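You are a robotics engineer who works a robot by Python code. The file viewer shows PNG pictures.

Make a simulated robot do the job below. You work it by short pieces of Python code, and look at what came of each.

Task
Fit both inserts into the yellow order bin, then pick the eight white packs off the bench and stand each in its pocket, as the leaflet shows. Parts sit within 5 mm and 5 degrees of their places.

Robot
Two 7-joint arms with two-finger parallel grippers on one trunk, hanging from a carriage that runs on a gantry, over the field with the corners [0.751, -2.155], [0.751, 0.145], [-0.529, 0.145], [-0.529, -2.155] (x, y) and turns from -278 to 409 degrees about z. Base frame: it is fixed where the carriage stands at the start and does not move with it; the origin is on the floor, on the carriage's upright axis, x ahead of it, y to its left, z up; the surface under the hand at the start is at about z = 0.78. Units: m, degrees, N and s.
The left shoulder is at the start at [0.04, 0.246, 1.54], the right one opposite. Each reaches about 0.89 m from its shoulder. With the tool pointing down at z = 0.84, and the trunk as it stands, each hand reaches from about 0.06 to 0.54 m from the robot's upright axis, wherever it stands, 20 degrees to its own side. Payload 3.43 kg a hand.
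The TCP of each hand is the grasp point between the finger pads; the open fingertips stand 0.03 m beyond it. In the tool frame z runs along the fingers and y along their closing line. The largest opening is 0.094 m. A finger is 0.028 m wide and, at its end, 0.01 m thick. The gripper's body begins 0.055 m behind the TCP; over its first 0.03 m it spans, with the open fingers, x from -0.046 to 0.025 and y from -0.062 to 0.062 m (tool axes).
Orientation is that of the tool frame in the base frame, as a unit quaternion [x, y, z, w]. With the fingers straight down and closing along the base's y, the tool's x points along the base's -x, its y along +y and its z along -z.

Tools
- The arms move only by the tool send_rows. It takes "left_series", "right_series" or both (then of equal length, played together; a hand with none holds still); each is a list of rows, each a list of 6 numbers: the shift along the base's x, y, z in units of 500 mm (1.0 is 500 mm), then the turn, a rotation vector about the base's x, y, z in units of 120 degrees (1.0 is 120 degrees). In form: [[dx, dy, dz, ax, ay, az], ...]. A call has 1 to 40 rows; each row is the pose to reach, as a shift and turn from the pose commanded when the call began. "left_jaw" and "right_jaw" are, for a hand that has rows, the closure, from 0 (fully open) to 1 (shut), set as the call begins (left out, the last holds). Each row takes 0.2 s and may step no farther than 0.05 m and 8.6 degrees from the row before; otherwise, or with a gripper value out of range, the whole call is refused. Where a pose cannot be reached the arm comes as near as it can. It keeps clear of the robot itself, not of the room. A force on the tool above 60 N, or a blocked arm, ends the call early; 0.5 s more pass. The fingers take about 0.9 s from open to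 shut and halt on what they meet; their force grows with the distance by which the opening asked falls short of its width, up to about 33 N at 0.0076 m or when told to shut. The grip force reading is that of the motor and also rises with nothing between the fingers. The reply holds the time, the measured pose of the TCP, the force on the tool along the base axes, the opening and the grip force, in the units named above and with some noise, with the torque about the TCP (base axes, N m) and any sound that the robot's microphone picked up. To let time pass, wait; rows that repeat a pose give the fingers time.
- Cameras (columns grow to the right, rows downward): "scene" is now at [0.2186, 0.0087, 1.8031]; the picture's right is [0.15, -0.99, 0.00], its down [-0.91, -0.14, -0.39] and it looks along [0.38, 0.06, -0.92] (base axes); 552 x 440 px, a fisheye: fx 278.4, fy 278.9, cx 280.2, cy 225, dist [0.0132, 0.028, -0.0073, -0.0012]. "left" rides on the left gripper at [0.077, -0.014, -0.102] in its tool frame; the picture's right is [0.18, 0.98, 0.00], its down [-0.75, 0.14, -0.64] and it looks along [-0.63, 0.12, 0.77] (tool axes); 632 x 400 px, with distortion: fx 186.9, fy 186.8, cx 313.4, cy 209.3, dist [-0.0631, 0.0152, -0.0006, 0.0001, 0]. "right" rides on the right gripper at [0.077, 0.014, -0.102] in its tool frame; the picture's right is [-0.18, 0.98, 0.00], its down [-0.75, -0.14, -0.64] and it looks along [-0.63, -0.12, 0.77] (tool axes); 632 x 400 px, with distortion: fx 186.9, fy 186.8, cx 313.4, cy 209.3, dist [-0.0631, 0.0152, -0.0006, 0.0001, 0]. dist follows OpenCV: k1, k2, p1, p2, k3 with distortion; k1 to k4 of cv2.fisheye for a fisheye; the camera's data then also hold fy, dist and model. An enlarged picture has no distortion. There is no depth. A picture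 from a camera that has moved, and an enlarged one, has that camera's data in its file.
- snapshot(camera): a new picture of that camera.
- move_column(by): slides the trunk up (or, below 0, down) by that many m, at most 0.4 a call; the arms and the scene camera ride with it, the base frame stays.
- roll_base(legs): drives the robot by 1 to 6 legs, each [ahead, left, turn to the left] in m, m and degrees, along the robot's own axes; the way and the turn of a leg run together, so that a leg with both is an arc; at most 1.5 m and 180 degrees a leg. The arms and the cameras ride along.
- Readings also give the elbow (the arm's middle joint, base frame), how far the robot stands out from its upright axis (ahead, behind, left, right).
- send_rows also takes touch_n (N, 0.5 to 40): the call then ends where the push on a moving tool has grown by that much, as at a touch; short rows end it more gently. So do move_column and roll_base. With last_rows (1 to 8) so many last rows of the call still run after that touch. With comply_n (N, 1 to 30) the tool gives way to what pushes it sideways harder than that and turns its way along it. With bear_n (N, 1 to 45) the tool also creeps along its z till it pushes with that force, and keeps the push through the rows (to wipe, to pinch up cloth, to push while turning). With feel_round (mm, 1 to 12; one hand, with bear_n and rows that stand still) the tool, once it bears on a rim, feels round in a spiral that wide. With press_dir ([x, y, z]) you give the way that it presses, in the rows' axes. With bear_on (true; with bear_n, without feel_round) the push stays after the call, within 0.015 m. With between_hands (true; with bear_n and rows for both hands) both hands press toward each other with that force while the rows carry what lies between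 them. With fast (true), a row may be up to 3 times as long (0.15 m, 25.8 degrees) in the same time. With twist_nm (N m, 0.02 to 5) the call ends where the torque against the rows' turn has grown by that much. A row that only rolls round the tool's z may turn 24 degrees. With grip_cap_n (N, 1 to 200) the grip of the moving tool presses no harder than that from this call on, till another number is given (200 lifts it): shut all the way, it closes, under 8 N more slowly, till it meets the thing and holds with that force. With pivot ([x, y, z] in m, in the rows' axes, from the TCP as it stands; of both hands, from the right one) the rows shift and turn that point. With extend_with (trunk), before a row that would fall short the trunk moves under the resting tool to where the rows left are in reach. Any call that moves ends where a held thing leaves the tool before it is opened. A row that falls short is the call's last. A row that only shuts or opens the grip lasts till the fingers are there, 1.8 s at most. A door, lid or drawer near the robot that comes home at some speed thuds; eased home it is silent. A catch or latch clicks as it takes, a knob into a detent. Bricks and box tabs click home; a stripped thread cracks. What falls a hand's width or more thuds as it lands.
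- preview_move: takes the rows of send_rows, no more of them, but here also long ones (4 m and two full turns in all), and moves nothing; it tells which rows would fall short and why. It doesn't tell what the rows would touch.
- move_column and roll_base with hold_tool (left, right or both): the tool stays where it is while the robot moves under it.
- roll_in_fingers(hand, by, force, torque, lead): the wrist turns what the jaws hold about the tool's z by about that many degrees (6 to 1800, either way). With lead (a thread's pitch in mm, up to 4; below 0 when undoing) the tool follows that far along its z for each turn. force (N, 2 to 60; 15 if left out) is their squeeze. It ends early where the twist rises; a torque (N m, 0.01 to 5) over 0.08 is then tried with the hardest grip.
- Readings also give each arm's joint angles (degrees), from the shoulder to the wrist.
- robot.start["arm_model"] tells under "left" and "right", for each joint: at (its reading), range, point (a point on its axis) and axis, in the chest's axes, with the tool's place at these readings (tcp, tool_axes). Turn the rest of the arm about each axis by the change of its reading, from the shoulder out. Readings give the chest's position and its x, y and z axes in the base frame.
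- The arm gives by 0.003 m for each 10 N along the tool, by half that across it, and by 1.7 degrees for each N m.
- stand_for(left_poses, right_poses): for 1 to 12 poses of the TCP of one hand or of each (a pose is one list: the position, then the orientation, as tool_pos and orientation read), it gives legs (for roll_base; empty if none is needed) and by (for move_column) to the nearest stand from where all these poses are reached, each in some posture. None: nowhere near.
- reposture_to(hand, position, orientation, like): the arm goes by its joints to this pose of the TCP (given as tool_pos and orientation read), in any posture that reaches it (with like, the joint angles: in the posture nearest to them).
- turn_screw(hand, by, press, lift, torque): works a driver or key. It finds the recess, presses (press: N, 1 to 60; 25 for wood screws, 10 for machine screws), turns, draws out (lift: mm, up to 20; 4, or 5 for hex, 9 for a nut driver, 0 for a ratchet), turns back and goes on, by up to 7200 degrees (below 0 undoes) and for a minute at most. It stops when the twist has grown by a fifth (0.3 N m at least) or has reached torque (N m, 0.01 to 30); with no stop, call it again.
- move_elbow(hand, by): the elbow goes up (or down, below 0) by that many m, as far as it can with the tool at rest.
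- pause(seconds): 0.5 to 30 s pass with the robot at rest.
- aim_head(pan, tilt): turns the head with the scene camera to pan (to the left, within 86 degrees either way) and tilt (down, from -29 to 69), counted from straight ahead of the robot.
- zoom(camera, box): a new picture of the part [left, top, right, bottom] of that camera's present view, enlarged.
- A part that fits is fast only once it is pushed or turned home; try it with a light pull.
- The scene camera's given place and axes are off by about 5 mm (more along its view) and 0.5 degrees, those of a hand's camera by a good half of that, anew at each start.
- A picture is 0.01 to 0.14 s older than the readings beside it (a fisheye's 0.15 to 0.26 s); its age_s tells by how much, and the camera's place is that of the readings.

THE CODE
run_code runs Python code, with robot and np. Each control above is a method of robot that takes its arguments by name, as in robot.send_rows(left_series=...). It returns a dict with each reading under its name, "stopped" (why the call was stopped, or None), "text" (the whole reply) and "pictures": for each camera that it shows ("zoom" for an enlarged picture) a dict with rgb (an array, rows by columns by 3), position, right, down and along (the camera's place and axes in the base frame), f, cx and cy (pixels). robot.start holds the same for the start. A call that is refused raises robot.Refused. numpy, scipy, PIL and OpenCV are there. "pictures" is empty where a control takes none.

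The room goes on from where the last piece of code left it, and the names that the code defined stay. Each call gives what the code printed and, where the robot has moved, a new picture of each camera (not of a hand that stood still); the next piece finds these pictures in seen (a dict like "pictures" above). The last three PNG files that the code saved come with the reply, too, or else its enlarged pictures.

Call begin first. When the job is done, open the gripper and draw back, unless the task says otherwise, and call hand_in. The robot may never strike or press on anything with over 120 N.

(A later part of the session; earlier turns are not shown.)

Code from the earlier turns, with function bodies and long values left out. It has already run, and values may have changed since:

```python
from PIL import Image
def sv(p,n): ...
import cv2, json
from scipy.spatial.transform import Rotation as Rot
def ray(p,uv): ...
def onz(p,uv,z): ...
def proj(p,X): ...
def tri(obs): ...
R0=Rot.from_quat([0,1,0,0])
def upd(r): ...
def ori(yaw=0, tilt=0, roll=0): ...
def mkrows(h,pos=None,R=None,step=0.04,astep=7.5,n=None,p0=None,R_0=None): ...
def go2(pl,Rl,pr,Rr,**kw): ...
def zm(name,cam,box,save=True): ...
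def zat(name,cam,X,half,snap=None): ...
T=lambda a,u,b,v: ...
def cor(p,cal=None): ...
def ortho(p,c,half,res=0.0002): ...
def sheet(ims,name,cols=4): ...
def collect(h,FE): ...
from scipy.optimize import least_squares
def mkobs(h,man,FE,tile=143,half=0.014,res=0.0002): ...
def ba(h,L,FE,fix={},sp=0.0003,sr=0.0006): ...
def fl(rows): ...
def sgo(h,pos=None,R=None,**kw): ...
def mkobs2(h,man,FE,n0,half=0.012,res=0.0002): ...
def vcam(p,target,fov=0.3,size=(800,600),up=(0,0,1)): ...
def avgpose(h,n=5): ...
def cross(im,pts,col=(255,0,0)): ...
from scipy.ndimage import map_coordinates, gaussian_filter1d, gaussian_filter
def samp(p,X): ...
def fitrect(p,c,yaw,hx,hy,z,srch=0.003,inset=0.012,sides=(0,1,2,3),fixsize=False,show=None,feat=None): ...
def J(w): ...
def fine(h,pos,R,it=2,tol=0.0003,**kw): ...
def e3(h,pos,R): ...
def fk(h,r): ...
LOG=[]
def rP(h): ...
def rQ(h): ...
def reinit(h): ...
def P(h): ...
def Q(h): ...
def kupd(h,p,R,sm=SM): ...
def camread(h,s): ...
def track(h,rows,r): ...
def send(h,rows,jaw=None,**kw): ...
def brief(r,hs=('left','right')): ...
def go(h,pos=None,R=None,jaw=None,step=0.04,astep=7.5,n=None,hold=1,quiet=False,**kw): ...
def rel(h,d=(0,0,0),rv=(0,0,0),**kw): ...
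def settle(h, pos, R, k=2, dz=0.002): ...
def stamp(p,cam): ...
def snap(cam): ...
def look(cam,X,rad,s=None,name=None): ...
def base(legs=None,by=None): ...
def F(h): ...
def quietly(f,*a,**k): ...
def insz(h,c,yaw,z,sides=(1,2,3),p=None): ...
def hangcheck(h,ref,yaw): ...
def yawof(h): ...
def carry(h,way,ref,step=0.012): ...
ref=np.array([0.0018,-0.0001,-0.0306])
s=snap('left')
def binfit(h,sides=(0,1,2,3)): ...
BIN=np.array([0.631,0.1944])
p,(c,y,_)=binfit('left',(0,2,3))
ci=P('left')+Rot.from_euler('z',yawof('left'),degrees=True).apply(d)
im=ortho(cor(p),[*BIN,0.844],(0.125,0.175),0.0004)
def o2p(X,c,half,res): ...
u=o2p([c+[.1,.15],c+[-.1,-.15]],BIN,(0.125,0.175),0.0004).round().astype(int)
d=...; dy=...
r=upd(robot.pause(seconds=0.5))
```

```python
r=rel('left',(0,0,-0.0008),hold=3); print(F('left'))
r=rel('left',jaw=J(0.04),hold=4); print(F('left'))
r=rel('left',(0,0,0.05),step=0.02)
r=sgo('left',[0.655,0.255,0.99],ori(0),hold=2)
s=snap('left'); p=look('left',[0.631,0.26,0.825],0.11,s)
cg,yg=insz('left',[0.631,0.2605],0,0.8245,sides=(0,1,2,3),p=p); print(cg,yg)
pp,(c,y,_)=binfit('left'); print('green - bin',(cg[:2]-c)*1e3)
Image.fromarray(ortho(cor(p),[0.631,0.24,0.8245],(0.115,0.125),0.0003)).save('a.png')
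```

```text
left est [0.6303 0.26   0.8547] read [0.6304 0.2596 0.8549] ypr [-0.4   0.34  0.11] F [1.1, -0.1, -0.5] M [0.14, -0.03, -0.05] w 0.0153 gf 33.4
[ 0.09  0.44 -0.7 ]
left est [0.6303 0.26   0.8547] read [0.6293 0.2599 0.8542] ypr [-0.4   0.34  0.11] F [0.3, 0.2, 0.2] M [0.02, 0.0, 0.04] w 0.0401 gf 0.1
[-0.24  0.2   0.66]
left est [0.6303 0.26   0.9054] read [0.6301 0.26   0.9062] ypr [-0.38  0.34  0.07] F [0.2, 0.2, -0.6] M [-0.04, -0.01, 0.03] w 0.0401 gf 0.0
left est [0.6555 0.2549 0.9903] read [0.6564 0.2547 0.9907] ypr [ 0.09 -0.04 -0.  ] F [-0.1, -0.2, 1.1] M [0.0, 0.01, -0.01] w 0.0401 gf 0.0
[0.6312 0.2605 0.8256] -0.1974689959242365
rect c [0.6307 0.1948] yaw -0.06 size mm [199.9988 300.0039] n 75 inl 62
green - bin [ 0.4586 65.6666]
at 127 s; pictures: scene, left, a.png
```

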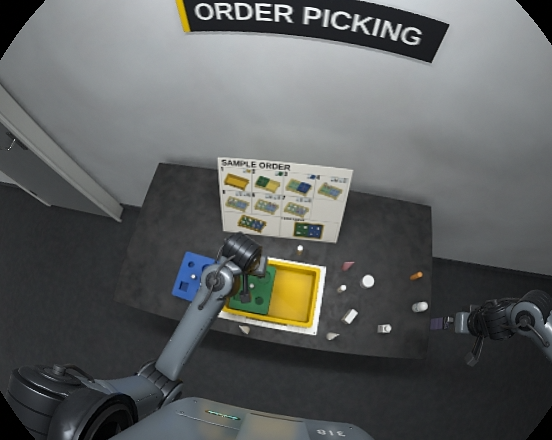

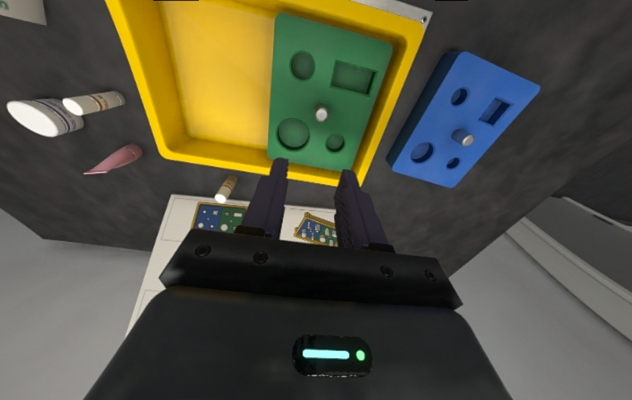

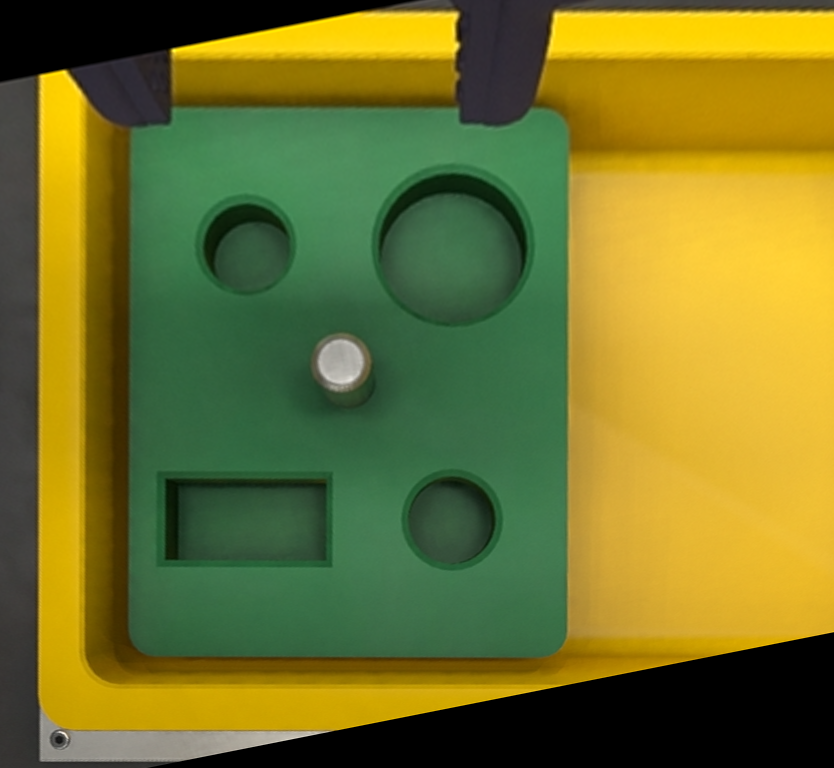

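```python
GREEN=(cg.copy(),yg)
Rt=ori(-4.7); bp=np.array([0.624,0.4656])
sgo('left',[*bp,0.96],Rt,quiet=True); sgo('left',[*bp,0.885],Rt,quiet=True); settle('left',[*bp,0.885],Rt,k=1)
c,y=insz('left',bp,-4.7,0.8178); print(c,y); off=P('left')[2]-c[2]; Rt=ori(y)
r=go('left',[*c[:2],c[2]+0.0325],Rt,touch_n=4)
c,y=insz('left',c,y,c[2]); d=c-P('left'); print(d*1e3,y)
r=rel('left',(d[0],d[1],0),quiet=True)
r=rel('left',jaw=1.0,hold=7); print(F('left'))
ref,dy=hangcheck('left',np.array([0,0,d[2]]),y)
for dz in (0.002,0.003,0.005,0.01):
    r=rel('left',(0,0,dz),n=2,hold=3,quiet=True); d_,dy=hangcheck('left',ref,y)
    if abs(d_[2]-ref[2])>0.001: print('SLIP'); break
sv(snap('left'),'a.png')
```

```text
(pose differs from the command by [ 2.8 -1.6 -3.1] [ 0.0047  0.1145 -0.1148] )
left est [0.624  0.4658 0.8856] read [0.624  0.4661 0.8868] ypr [-4.67 -0.03 -0.03] F [0.0, 0.3, 0.7] M [-0.03, -0.01, 0.03] w 0.0401 gf 0.2
[0.6243 0.4656 0.8169] -4.745929313823103
left est [0.6235 0.4658 0.8498] read [0.6215 0.4662 0.8507] ypr [-4.7  -0.03 -0.03] F [0.2, 0.2, 0.2] M [-0.01, -0.01, -0.01] w 0.0401 gf 0.1
[  1.0865  -0.6554 -32.7398] -4.800517679943808
left est [0.6244 0.465  0.8498] read [0.6238 0.4647 0.8501] ypr [-4.68 -0.05 -0.05] F [0.1, 1.7, -0.1] M [0.17, 0.13, -0.05] w 0.0152 gf 33.2
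[-0.23 -0.02  0.21]
t 136.0 P [0.6244 0.465  0.8498] F [-0.23 -0.02  0.21] w 0.0152 33.2 rel mm [ -0.49  -0.16 -34.08] dyaw -0.18 
t 137.1 P [0.6242 0.4649 0.8521] F [ 0.05 -0.05 -1.88] w 0.0152 32.8 rel mm [ -0.44  -0.15 -33.99] dyaw -0.14 
t 138.2 P [0.6239 0.4647 0.8551] F [ 0.06  0.26 -2.8 ] w 0.0152 32.8 rel mm [ -0.43  -0.15 -34.  ] dyaw -0.13 
t 139.3 P [0.6239 0.4647 0.8603] F [-0.12  0.05 -3.14] w 0.0152 33.3 rel mm [ -0.43  -0.16 -34.01] dyaw -0.13 
t 140.4 P [0.6238 0.4646 0.8706] F [ 0.28  0.1  -2.61] w 0.0152 33.6 rel mm [ -0.43  -0.17 -34.01] dyaw -0.12
at 140 s; pictures: scene, left, a.png
```

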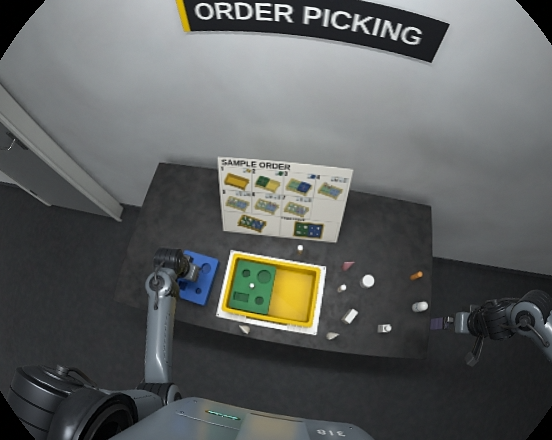

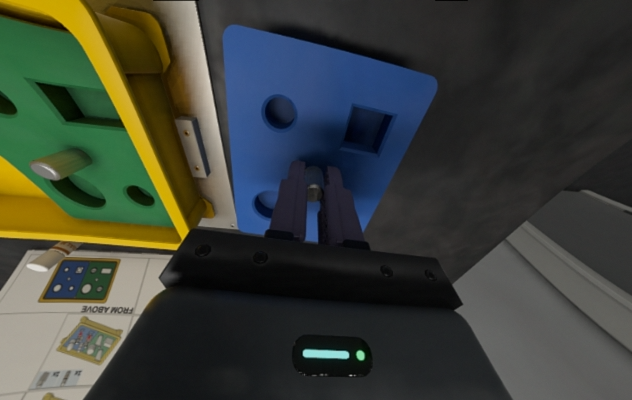

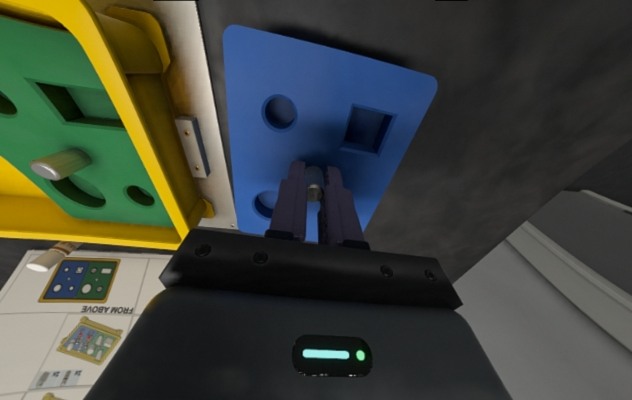

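```python
ref=d_.copy()
res=carry('left',[([0.624,0.4646,0.905],-4.7),([0.624,0.4646,0.945],-4.7),([0.631,0.30,0.945],0),([0.6314,0.1277,0.945],0.1),([0.6314,0.1277,0.928],0.1)],ref)
s=snap('left'); p=stamp(robot.zoom(camera='left',box=[100,0,600,260])['pictures']['zoom'],'left')
c,y,hs=fitrect(cor(p),BIN,0,0.1,0.15,0.844,inset=0.015,sides=(0,1,2,3),feat=lambda v:(v[:,0]+v[:,1])/2-v[:,2])
d,dy=res; ci=P('left')+Rot.from_euler('z',yawof('left'),degrees=True).apply(d)
print('insert - bin',(ci[:2]-c)*1e3,'yaw',yawof('left')+dy-y)
im=ortho(cor(p),[*BIN,0.844],(0.125,0.175),0.0004)
u=o2p([c+[.1,.15],c+[-.1,-.15]],BIN,(0.125,0.175),0.0004).round().astype(int)
cv2.rectangle(im,tuple(map(int,u[0])),tuple(map(int,u[1])),(255,0,0),1); Image.fromarray(im).save('a.png')
```

```text
t 141.5 P [0.6237 0.4643 0.9049] F [-0.06 -0.12 -2.58] w 0.0152 33.2 rel mm [ -0.45  -0.05 -34.2 ] dyaw -0.16 
t 142.8 P [0.6239 0.4647 0.9452] F [-0.39 -0.24 -2.83] w 0.0152 32.9 rel mm [ -0.43  -0.12 -34.07] dyaw -0.16 
t 146.1 P [0.6303 0.3009 0.9454] F [ 0.21 -0.48 -3.11] w 0.0152 33.0 rel mm [ -0.52  -0.13 -34.04] dyaw -0.14 
t 149.6 P [0.6309 0.1274 0.9456] F [-0.09  0.2  -3.02] w 0.0152 33.3 rel mm [ -0.5   -0.05 -34.05] dyaw -0.14 
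t 150.5 P [0.632  0.1274 0.9282] F [-0.2   0.04 -2.98] w 0.0152 32.9 rel mm [ -0.49  -0.26 -33.71] dyaw -0.06 
rect c [0.6307 0.194 ] yaw -0.05 size mm [199.5016 302.1523] n 97 inl 78
insert - bin [  0.8349 -66.8394] yaw 0.00919477572646659
at 151 s; pictures: scene, left, a.png
```

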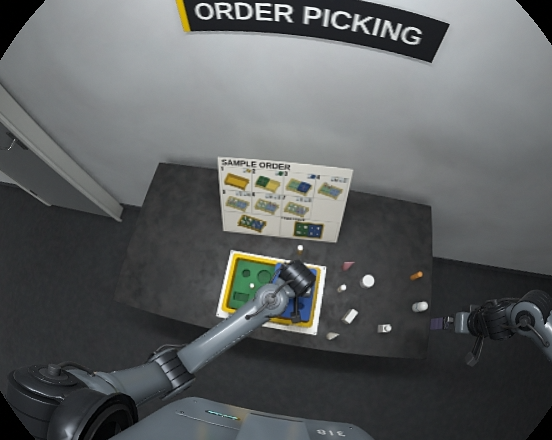

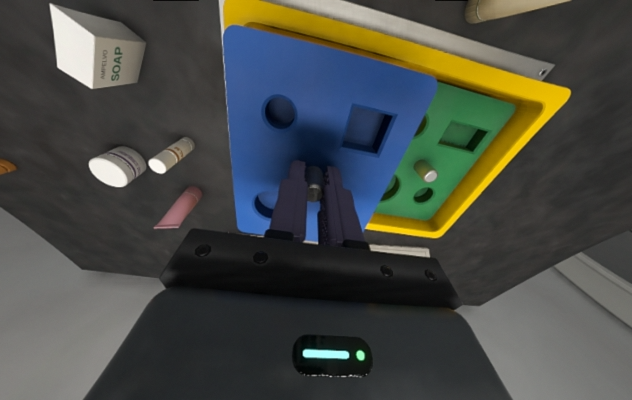

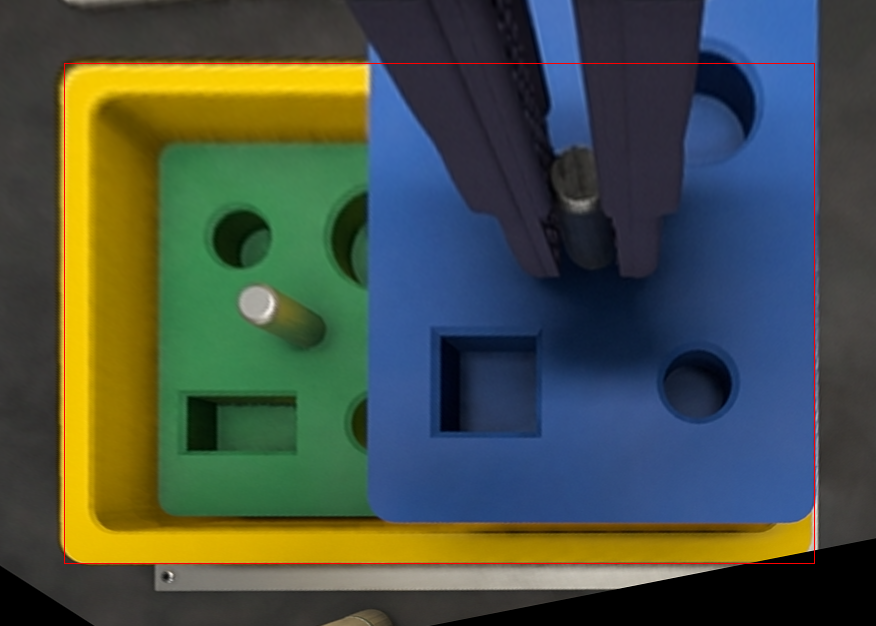

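```python
r=rel('left',(-0.0005,0.0003,-0.03),step=0.005,hold=2,touch_n=4); print(F('left'))
if not r['stopped']:
    r=rel('left',(0,0,-0.030),step=0.004,hold=2,touch_n=4); print(F('left'))
if not r['stopped']:
    r=rel('left',(0,0,-0.016),step=0.001,hold=2,touch_n=4)
r=upd(robot.pause(seconds=0.5)); print(F('left'),r['left_moment'])
d,dy=hangcheck('left',ref,0); print('insert top z',P('left')[2]+d[2])
```

```text
left est [0.6314 0.1275 0.8982] read [0.6311 0.1272 0.8982] ypr [-0.02 -0.   -0.07] F [0.3, -0.2, -2.6] M [-0.03, 0.01, 0.03] w 0.0152 gf 33.3
[-0.03  0.29 -2.82]
left est [0.6317 0.1276 0.8679] read [0.6324 0.1279 0.8669] ypr [-0.05 -0.   -0.08] F [0.2, -0.2, -1.8] M [0.02, 0.03, 0.03] w 0.0152 gf 33.0
[ 0.5  -0.08 -3.03]
left est [0.6317 0.1276 0.8598] read [0.6316 0.1283 0.8598] ypr [-0.11  0.    0.  ] F [0.2, -0.2, -2.6] M [0.01, -0.05, -0.01] w 0.0152 gf 33.3
  >> t 157.5 stopped stopped in row 11 (left hand): the force on the tool changed by as much as was asked; the commanded pose now lies on the row's line, as far along as the tool got ["stopped in row 11 (left hand): the force on the tool changed by as much as was asked; the commanded pose now lies on the row's line, as far along as the tool got"]
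[-0.47 -0.11 -2.79] [0.02, 0.0, -0.01]
t 158.0 P [0.6317 0.1276 0.8598] F [-0.47 -0.11 -2.79] w 0.0152 33.5 rel mm [ -0.49  -0.14 -33.85] dyaw -0.17 
insert top z 0.8259496801470175
at 158 s; pictures: scene, left, 422_zoom.png
```

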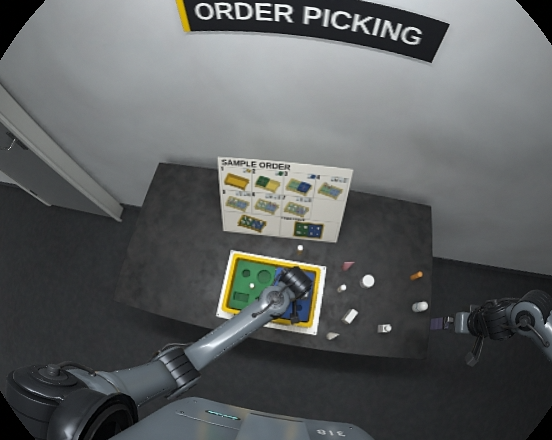

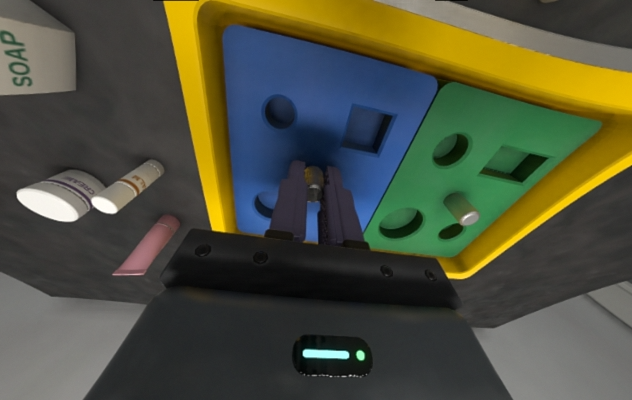

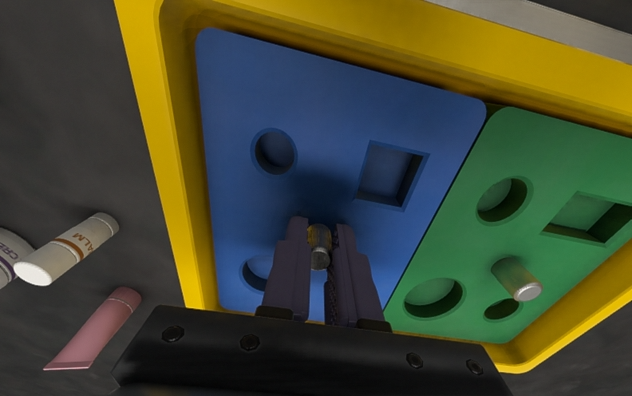

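```python
def seat(h,w0=0.0,target=0.8,stepz=0.0005,n=5):
    for i in range(n):
        r=rel(h,(0,0,-stepz),hold=3,quiet=True); f=F(h); print('  seat',P(h)[2].round(4),f)
        if f[2]>target: break
seat('left',target=-0.5,n=4)
r=rel('left',jaw=J(0.04),hold=4); print(F('left'))
r=rel('left',(0,0,0.05),step=0.02,quiet=True)
r=sgo('left',[0.655,0.13,0.99],ori(0),hold=2,jaw=0); settle('left',[0.655,0.13,0.99],ori(0),k=2)
s=snap('left'); pB=look('left',[0.631,0.128,0.825],0.10,s)
cb,yb=insz('left',[0.631,0.1277],0,0.825,sides=(0,1,2,3),p=pB); print(cb,yb)
r=sgo('left',[0.655,0.26,0.99],ori(0),hold=2); settle('left',[0.655,0.26,0.99],ori(0),k=2)
s=snap('left'); pG=look('left',[0.631,0.26,0.825],0.10,s)
cg,yg=insz('left',[0.631,0.2605],0,0.825,sides=(0,1,2,3),p=pG); print(cg,yg)
sheet([ortho(cor(pG),cg,(0.09,0.07),0.0002),ortho(cor(pB),cb,(0.09,0.07),0.0002)],'a.png',2)
```

```text
seat 0.8593 [-0.17  0.05 -0.5 ]
  seat 0.8588 [-0.46  0.2  -0.25]
left est [0.6317 0.1276 0.8588] read [0.6327 0.1276 0.8583] ypr [-0.11  0.    0.  ] F [0.4, -0.7, -0.5] M [-0.03, -0.01, 0.03] w 0.0403 gf 0.1
[-0.01  0.11  0.59]
left est [0.6552 0.1294 0.9888] read [0.6555 0.1285 0.9876] ypr [ 0.15 -0.1  -0.1 ] F [-0.2, -0.8, -0.6] M [0.03, 0.0, 0.0] w 0.0939 gf 0.1
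left est [0.6549 0.1301 0.99  ] read [0.6544 0.1307 0.99  ] ypr [ 0.   -0.05 -0.07] F [-0.1, -0.2, 0.0] M [0.0, 0.0, 0.01] w 0.0939 gf 0.1
[0.6319 0.1266 0.8261] -0.1798451108176284
left est [0.6558 0.26   0.9901] read [0.6568 0.2601 0.9902] ypr [-0.09 -0.09  0.  ] F [-1.0, -0.2, -0.5] M [0.05, -0.01, 0.0] w 0.0939 gf 0.1
left est [0.6549 0.2603 0.9899] read [0.6546 0.2615 0.9896] ypr [0.07 0.05 0.02] F [-0.3, 0.4, 0.6] M [-0.01, 0.04, -0.01] w 0.0939 gf 0.0
[0.6313 0.259  0.8281] -0.24908226814459566
at 169 s; pictures: scene, left, a.png
```

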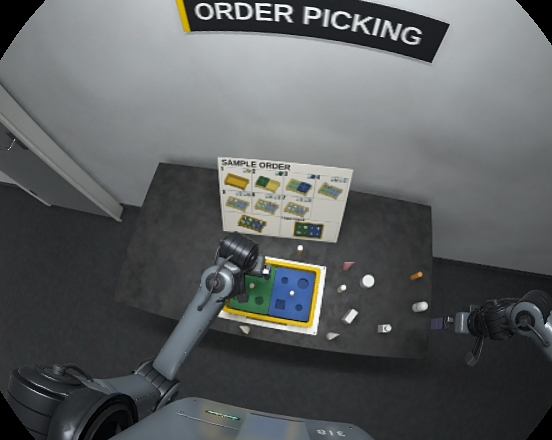

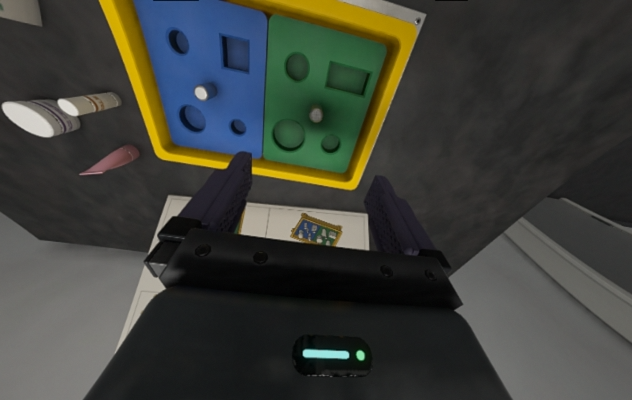

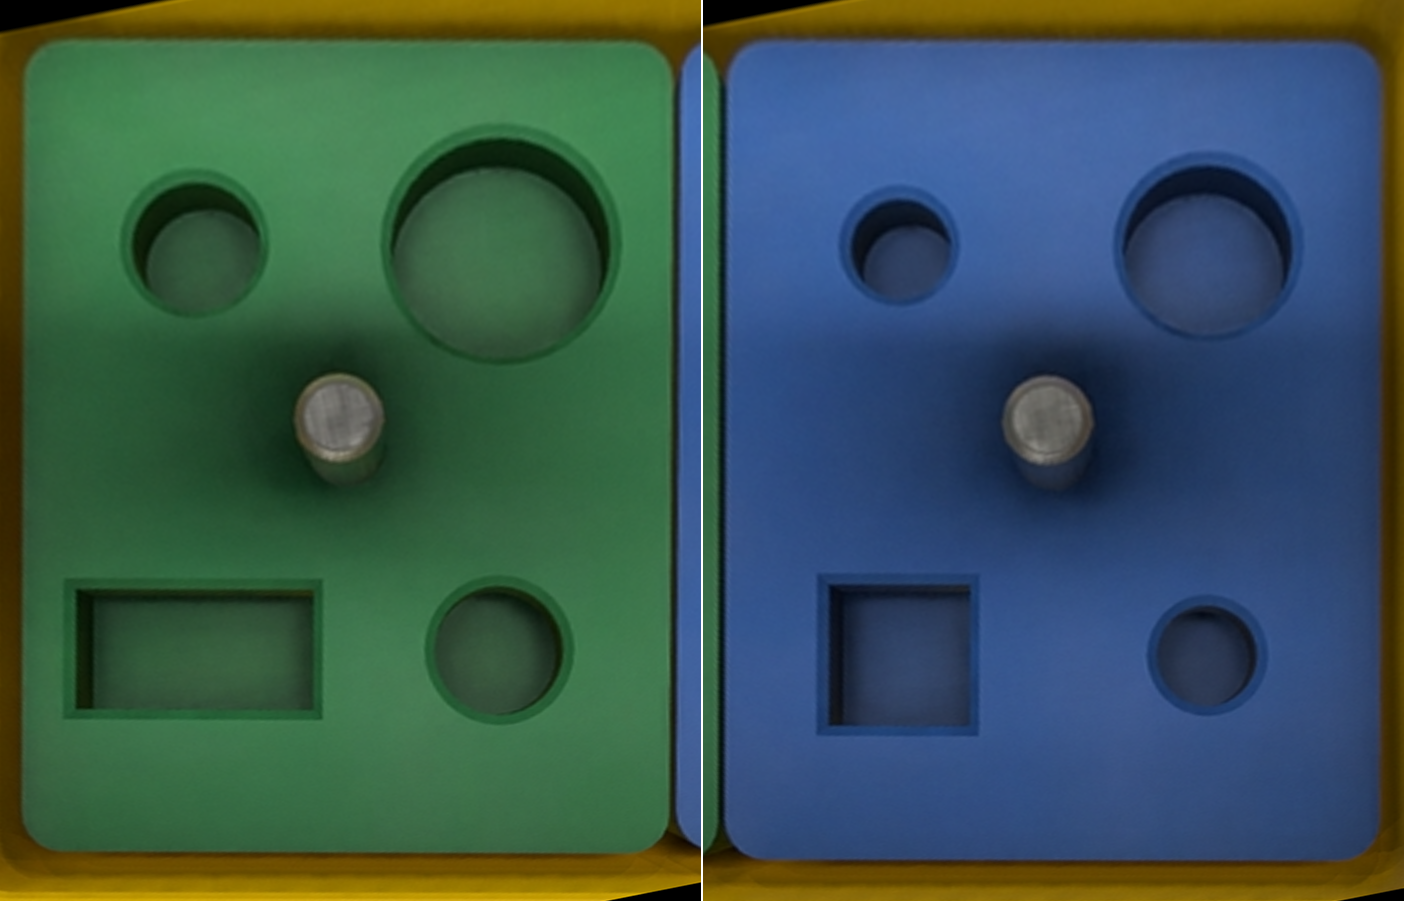

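```python
def fitcirc(p,c,r,z,srch=0.002,arc=(0,360),feat=None,fixr=False,sign=0,n=72):
    c=np.array(c[:2],float); ds=np.arange(-srch,srch,0.0001); pts=[]
    for a in np.radians(np.linspace(*arc,n,endpoint=False)):
        xy=c+(r+ds[:,None])*np.array([np.cos(a),np.sin(a)]); v=samp(p,np.c_[xy,np.full(len(ds),z)])
        if np.isnan(v).any(): continue
        if feat is not None: v=feat(v)[:,None]
        g=gaussian_filter1d(v,2.0,axis=0,order=1,mode='nearest')
        g=np.linalg.norm(g,axis=1) if sign==0 else sign*g.sum(1); k=g.argmax()
        if 1<k<len(ds)-2: pts.append(xy[k])
    pts=np.array(pts)
    s=least_squares(lambda x:np.r_[np.linalg.norm(pts-x[:2],axis=1)-x[2],(30 if fixr else 0.01)*(x[2]-r)],[*c,r],loss='cauchy',f_scale=0.00015,x_scale=0.001)
    print('circ',s.x[:2],'dia mm %.2f'%(s.x[2]*2e3),'n',len(pts),'inl',(abs(s.fun[:-1])<0.0003).sum())
    return s.x[:2],s.x[2]
ZT=0.8255
gfeat=lambda v:v[:,1]-(v[:,0]+v[:,2])/2
bfeat=lambda v:v[:,2]-(v[:,0]+v[:,1])/2
cg2,yg,_=fitrect(cor(pG),[0.6312,0.2603],-0.2,0.082,0.0655,ZT,srch=0.0012,feat=gfeat)
cb2,yb,_=fitrect(cor(pB),[0.6319,0.1268],-0.2,0.082,0.0655,ZT,srch=0.0012,feat=bfeat)
for nm,p,c0,dx,dy,r in [('t1',pG,cg2,.041,.031,.015),('jar',pG,cg2,.041,-.031,.0243),('t2',pG,cg2,-.041,-.031,.015),('s1',pB,cb2,.041,.031,.012),('roll',pB,cb2,.041,-.031,.019),('s2',pB,cb2,-.041,-.031,.012)]:
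    c,rr=fitcirc(cor(p),c0+[dx,dy],r,ZT,srch=0.0012,sign=1); print('   ',nm,(c-c0)*1e3)
c,_,_=fitrect(cor(pG),cg2+[-.041,.031],-0.2,0.014,0.026,ZT,srch=0.0012,inset=0.003); print((c-cg2)*1e3)
c,_,_=fitrect(cor(pB),cb2+[-.041,.031],-0.2,0.0162,0.0162,ZT,srch=0.0012,inset=0.003); print((c-cb2)*1e3)
r=base(legs=[[-0.03,-0.35,0]])
```

```text
rect c [0.6317 0.2597] yaw -0.20 size mm [164.4719 130.9192] n 100 inl 99
rect c [0.6321 0.1267] yaw -0.15 size mm [164.4938 131.4758] n 100 inl 100
circ [0.6735 0.2907] dia mm 30.09 n 72 inl 71
    t1 [41.8576 30.9524]
circ [0.6734 0.2287] dia mm 48.75 n 72 inl 72
    jar [ 41.733  -30.9979]
circ [0.5915 0.2291] dia mm 30.16 n 71 inl 63
    t2 [-40.2072 -30.6298]
circ [0.6731 0.1575] dia mm 24.24 n 72 inl 72
    s1 [41.057  30.7698]
circ [0.6729 0.0955] dia mm 38.16 n 72 inl 72
    roll [ 40.8782 -31.1881]
circ [0.591  0.0957] dia mm 24.30 n 72 inl 72
    s2 [-41.0869 -30.9973]
rect c [0.5906 0.291 ] yaw -0.21 size mm [26.3671 52.4159] n 100 inl 100
[-41.0258  31.2603]
rect c [0.5911 0.1578] yaw -0.19 size mm [32.5706 32.5798] n 100 inl 100
[-40.9489  31.0647]
base [0.2737, -0.2107, 0.5] chest z 1.4885 stopped None [ 0.6258 -0.0823  0.9913] [ 0.5462 -0.6577  1.0711]
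at 172 s; pictures: scene, right, left
```

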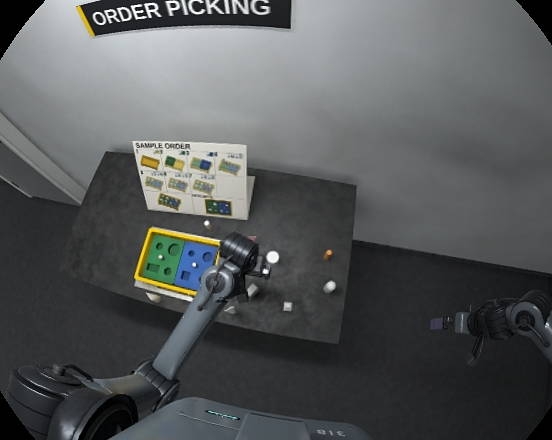

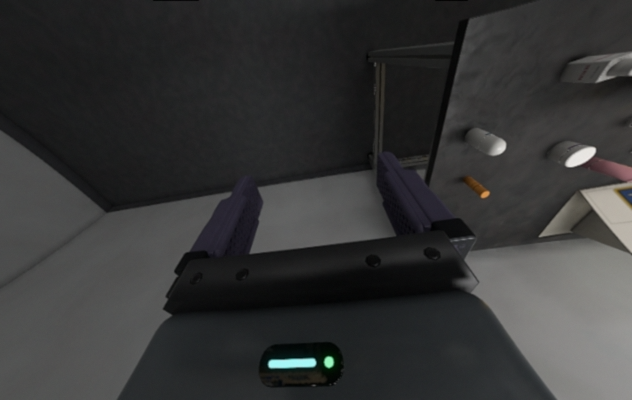

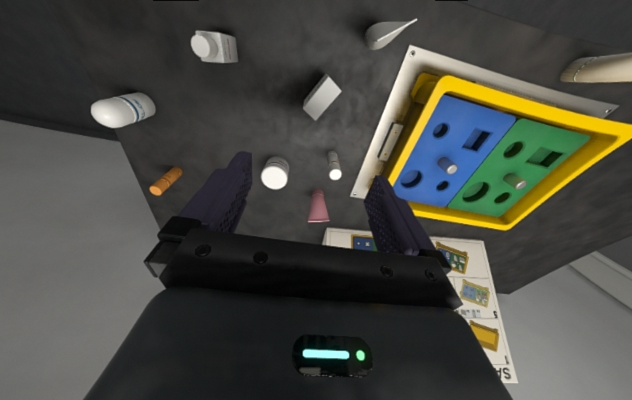

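```python
POCK=dict(t1=[0.673,0.2908],jar=[0.673,0.2288],t2=[0.591,0.229],soap=[0.591,0.291],s1=[0.673,0.1576],roll=[0.673,0.0956],s2=[0.591,0.0957],sq=[0.591,0.1578])
PK=dict(jar=[0.717,-0.127,0.805],stickR=[0.678,-0.037,0.815],soap=[0.588,-0.078,0.81],tubeR=[0.513,-0.026,0.82],sq=[0.56,-0.206,0.815],roll=[0.65,-0.336,0.82],stickB=[0.787,0.125,0.815],tubeL=[0.487,0.258,0.82])
PV=[]
def survey(keys):
    s=snap('left'); o={'s':s}
    for k in keys:
        p=look('left',PK[k],0.055,s)
        if p is not None: o[k]=p
    PV.append(o)
settle('left',[0.626,-0.082,0.99],ori(0),k=2); survey(PK)
for pos,y in [([0.74,-0.12,0.98],0),([0.62,-0.24,0.98],0),([0.56,-0.02,0.98],0)]:
    sgo('left',pos,ori(y),quiet=True); settle('left',pos,ori(y),k=1); survey(PK)
def vc(p,k,fovm=0.11,size=(220,220)):
    q=cor(p); dist=np.linalg.norm(q['position']-PK[k]); return vcam(q,PK[k],fovm/dist,size)
ks=['jar','stickR','soap','tubeR','sq','roll']
sheet([vc(o[k],k)['rgb'] if k in o else np.zeros((220,220,3),np.uint8) for o in PV for k in ks],'a.png',6)
```

```text
left est [ 0.6259 -0.0817  0.9898] read [ 0.6256 -0.0809  0.9891] ypr [ 0.   -0.06 -0.03] F [0.4, -0.6, 0.1] M [0.02, 0.03, 0.02] w 0.0939 gf 0.0
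left est [ 0.74   -0.1204  0.9801] read [ 0.7401 -0.1216  0.9802] ypr [ 0.   -0.06 -0.03] F [0.1, 0.2, -0.7] M [0.01, 0.01, 0.0] w 0.0939 gf 0.0
left est [ 0.6197 -0.2401  0.9799] read [ 0.6188 -0.2404  0.9796] ypr [ 0.03  0.03 -0.03] F [-0.1, -0.8, 0.4] M [-0.03, 0.0, 0.0] w 0.0939 gf 0.1
left est [ 0.56   -0.0204  0.9801] read [ 0.56   -0.0214  0.9803] ypr [-0.03  0.1   0.03] F [-0.3, -0.9, 0.3] M [0.01, -0.02, 0.01] w 0.0939 gf 0.0
at 183 s; pictures: scene, left, a.png
```

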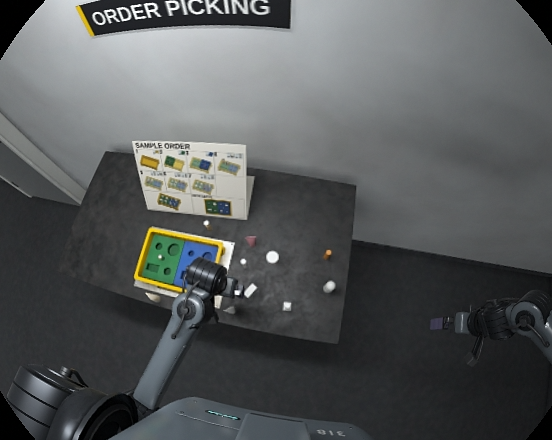

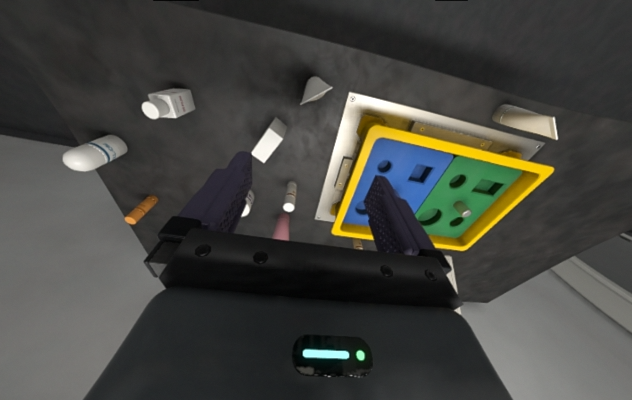

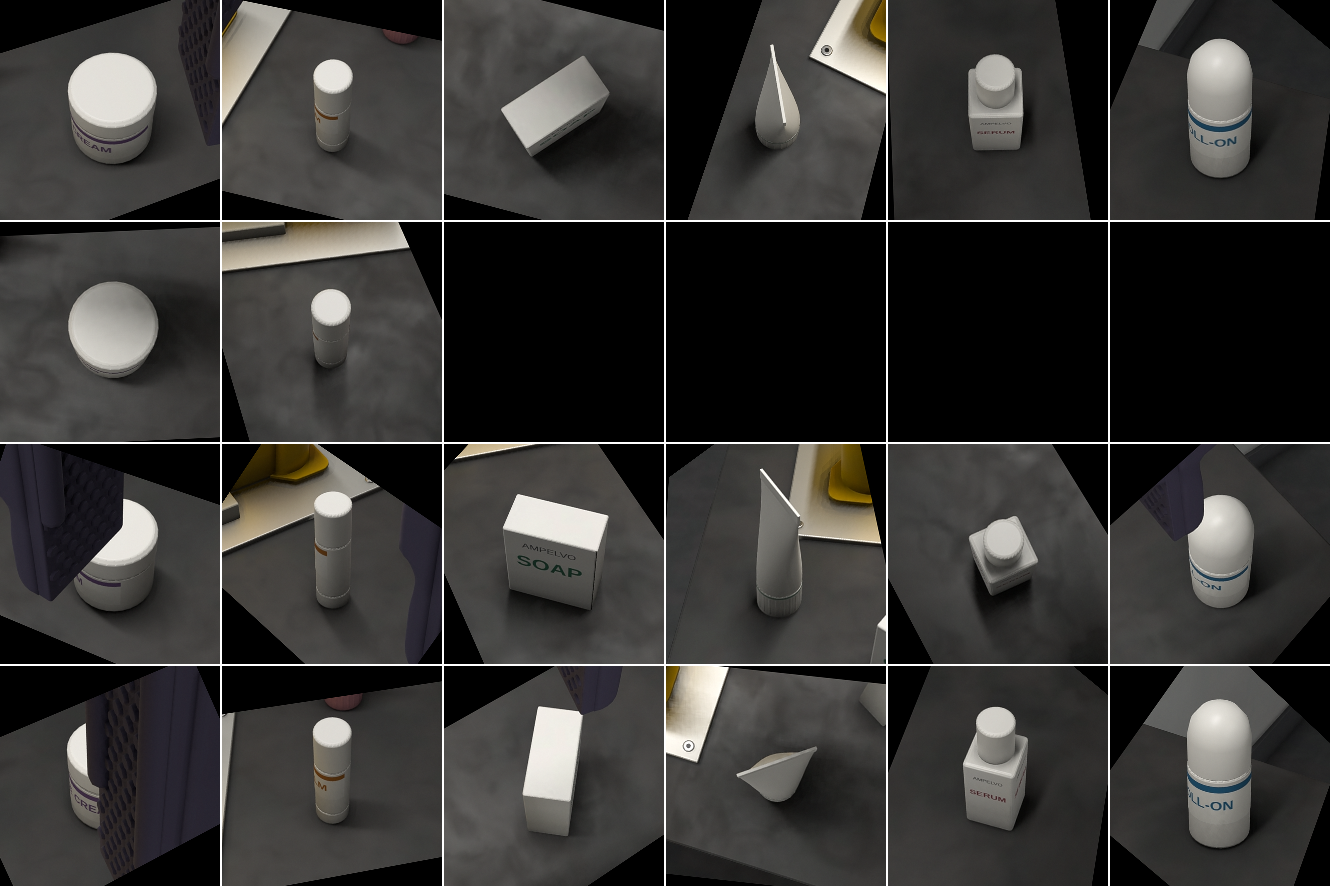

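```python
def tk(k,pts,name=''):
    j=ks.index(k); X,e=tri([(vc(PV[i][k],k),(u-222*j,v-222*i)) for i,(u,v) in pts.items()]); print(k,name,X,(np.array(e)*1e3).round(1)); return X
tk('jar',{0:(113,85),1:(113,324)})
tk('stickR',{0:(333,74),1:(331,305),2:(333,503),3:(332,730)})
for i,pts in {0:[(501,109),(584,56),(609,92),(530,150)],2:[(517,494),(608,516),(598,551),(503,526)],3:[(538,707),(582,712),(570,800),(523,795)]}.items():
    print(onz(vc(PV[i]['soap'],'soap'),np.array(pts)-[444,222*i],0.836))
for i,pts in {0:[(772,45),(785,124)],2:[(762,470),(800,518)],3:[(737,774),(817,748)]}.items():
    print(onz(vc(PV[i]['tubeR'],'tubeR'),np.array(pts)-[666,222*i],0.862))
tk('tubeR',{0:(772,45),2:(762,470),3:(737,774)}); tk('tubeR',{0:(785,124),2:(800,518),3:(817,748)})
tk('sq',{0:(995,71),2:(1002,537),3:(996,721)})
tk('roll',{0:(1219,71),2:(1220,527),3:(1219,731)})
fitcirc(cor(PV[1]['jar']),[0.717,-0.1275],0.021,0.823,srch=0.003,sign=-1)
ims=[vc(PV[i][k],k,0.11,(440,440))['rgb'] for i,k in [(2,'tubeR'),(3,'tubeL'),(0,'tubeL'),(3,'sq'),(3,'roll'),(0,'jar')] if k in PV[i]]
sheet(ims,'a.png',3)
```

```text
jar  [ 0.7165 -0.1284  0.8286] [0.1 0.1]
stickR  [ 0.6781 -0.0373  0.8505] [0.3 0.6 0.5 0.4]
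[[ 0.5744 -0.0575  0.836 ]
 [ 0.6135 -0.0813  0.836 ]
 [ 0.603  -0.099   0.836 ]
 [ 0.5632 -0.0778  0.836 ]]
[[ 0.5748 -0.0564  0.836 ]
 [ 0.6139 -0.08    0.836 ]
 [ 0.6037 -0.0982  0.836 ]
 [ 0.5644 -0.0737  0.836 ]]
[[ 0.6142 -0.0806  0.836 ]
 [ 0.6036 -0.099   0.836 ]
 [ 0.5645 -0.076   0.836 ]
 [ 0.5749 -0.0574  0.836 ]]
[[ 0.5032 -0.0112  0.862 ]
 [ 0.525  -0.0406  0.862 ]]
[[ 0.5043 -0.011   0.862 ]
 [ 0.5257 -0.0402  0.862 ]]
[[ 0.5043 -0.0113  0.862 ]
 [ 0.5252 -0.0406  0.862 ]]
tubeR  [ 0.504  -0.0115  0.8627] [0.7 0.4 0.3]
tubeR  [ 0.5253 -0.0406  0.8623] [0.2 0.4 0.2]
sq  [ 0.5614 -0.2072  0.8567] [0.5 0.1 0.4]
roll  [ 0.6505 -0.3362  0.8468] [0.2 0.2 0.2]
circ [ 0.7173 -0.1283] dia mm 42.78 n 72 inl 72
at 183 s; pictures: a.png
```

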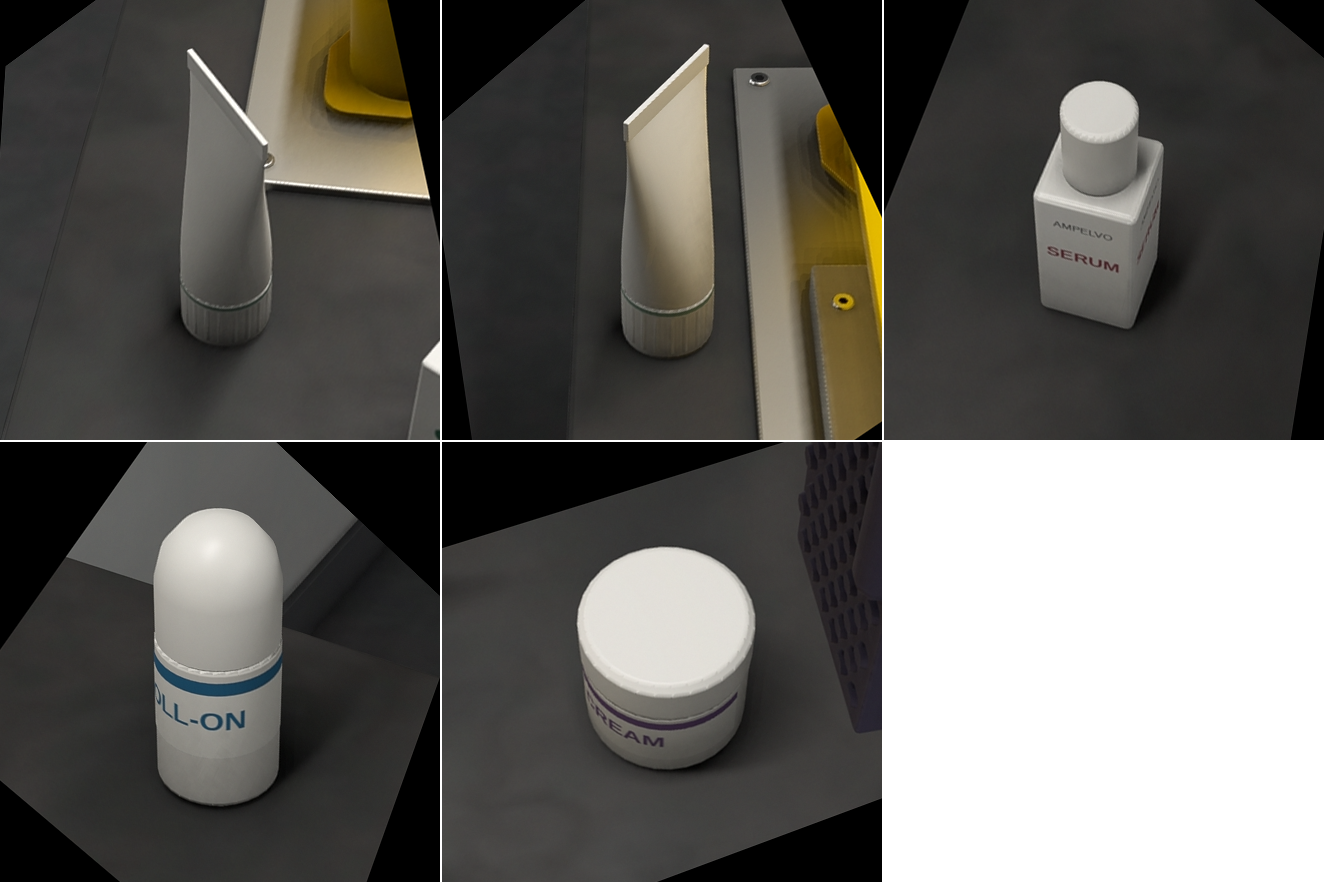

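```python
gray=lambda v:v.mean(-1)
def topfit(h,c,r,z,arc=(0,360),srch=0.003,fixr=False,save=None):
    p=look(h,[*c[:2],z],r*1.6+0.006); q=cor(p)
    c1,r1=quietly(fitcirc,q,c,r,z,srch=srch,sign=-1,arc=arc,feat=gray,fixr=fixr)
    c1,r1=fitcirc(q,c1,r1,z,srch=0.001,sign=-1,arc=arc,feat=gray,fixr=fixr)
    if save:
        half=r+0.012; res=half/200; im=ortho(q,[*c1,z],half,res); cv2.circle(im,(200,200),int(round(r1/res)),(255,0,0),1); Image.fromarray(im).save(save)
    return c1,r1
Rt=ori(0)
sgo('left',[0.717,-0.128,0.96],Rt,jaw=J(0.064),quiet=True); sgo('left',[0.717,-0.128,0.885],Rt,quiet=True); settle('left',[0.717,-0.128,0.885],Rt,k=2)
c,rr=topfit('left',[0.717,-0.1283],0.021,0.8265,save='a.png')
look('left',[0.717,-0.128,0.81],0.04,name='b')
```

```text
left est [ 0.7173 -0.128   0.885 ] read [ 0.7184 -0.1281  0.885 ] ypr [-0.02 -0.   -0.02] F [0.3, 0.3, -0.8] M [0.0, -0.03, 0.03] w 0.0639 gf 0.0
circ [ 0.7156 -0.1288] dia mm 42.18 n 70 inl 62
at 188 s; pictures: scene, left, a.png, b.png
```

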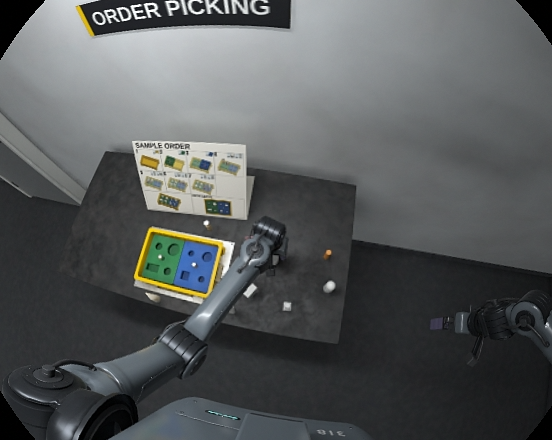

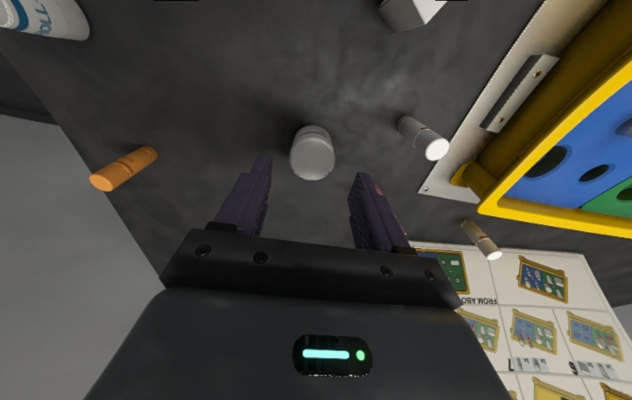

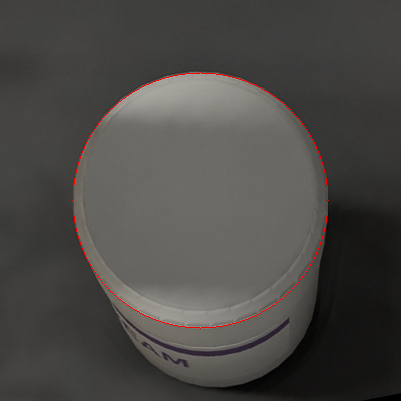

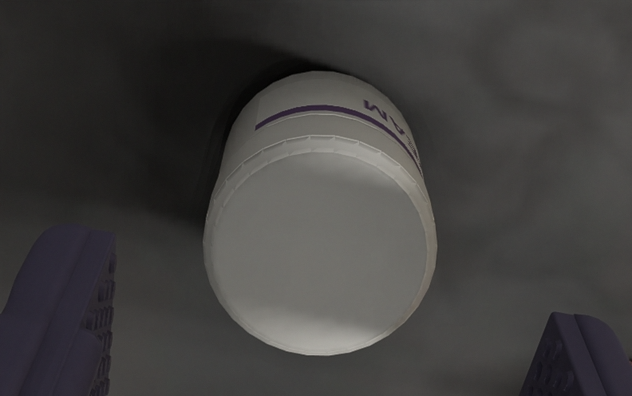

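```python
def handview(h,depth=0.03,rad=0.035):
    return look(h,P(h)+Q(h).apply([0,0,depth]),rad)
def testlift(h,depth=0.03,rad=0.035,name='a.png'):
    ims=[handview(h,depth,rad)]
    for dz in (0.003,0.012):
        r=rel(h,(0,0,dz),n=3,hold=3,quiet=True); print('lift',P(h)[2].round(4),F(h),r[h+'_grip_width'],r[h+'_grip_force'],r['stopped'] or ''); ims.append(handview(h,depth,rad))
    a,b=ims[0]['rgb'],ims[-1]['rgb']
    mix=np.dstack([a[...,1],b[...,1],b[...,1]]) if a.shape==b.shape else b
    sheet([i['rgb'] for i in ims]+[mix],name,2); return ims
r=go('left',[0.716,-0.1286,0.836],Rt,touch_n=3)
r=rel('left',jaw=1.0,hold=9,grip_cap_n=18); print(F('left'))
G0=P('left').copy()
ims=testlift('left')
```

```text
left est [ 0.7164 -0.1287  0.8356] read [ 0.7178 -0.1291  0.8342] ypr [-0.03 -0.   -0.03] F [-0.2, 0.7, 0.0] M [0.01, -0.02, 0.01] w 0.0639 gf 0.0
left est [ 0.7164 -0.1287  0.8356] read [ 0.7178 -0.1292  0.8342] ypr [-0.03 -0.   -0.03] F [-0.1, 0.6, 0.8] M [-0.02, 0.04, 0.01] w 0.0418 gf 16.7
[-0.02  0.07  0.06]
lift 0.8383 [ 0.11  0.06 -0.32] 0.0418 16.5 
lift 0.8501 [-0.39 -0.28 -0.48] 0.0418 16.6
at 196 s; pictures: scene, left, a.png
```

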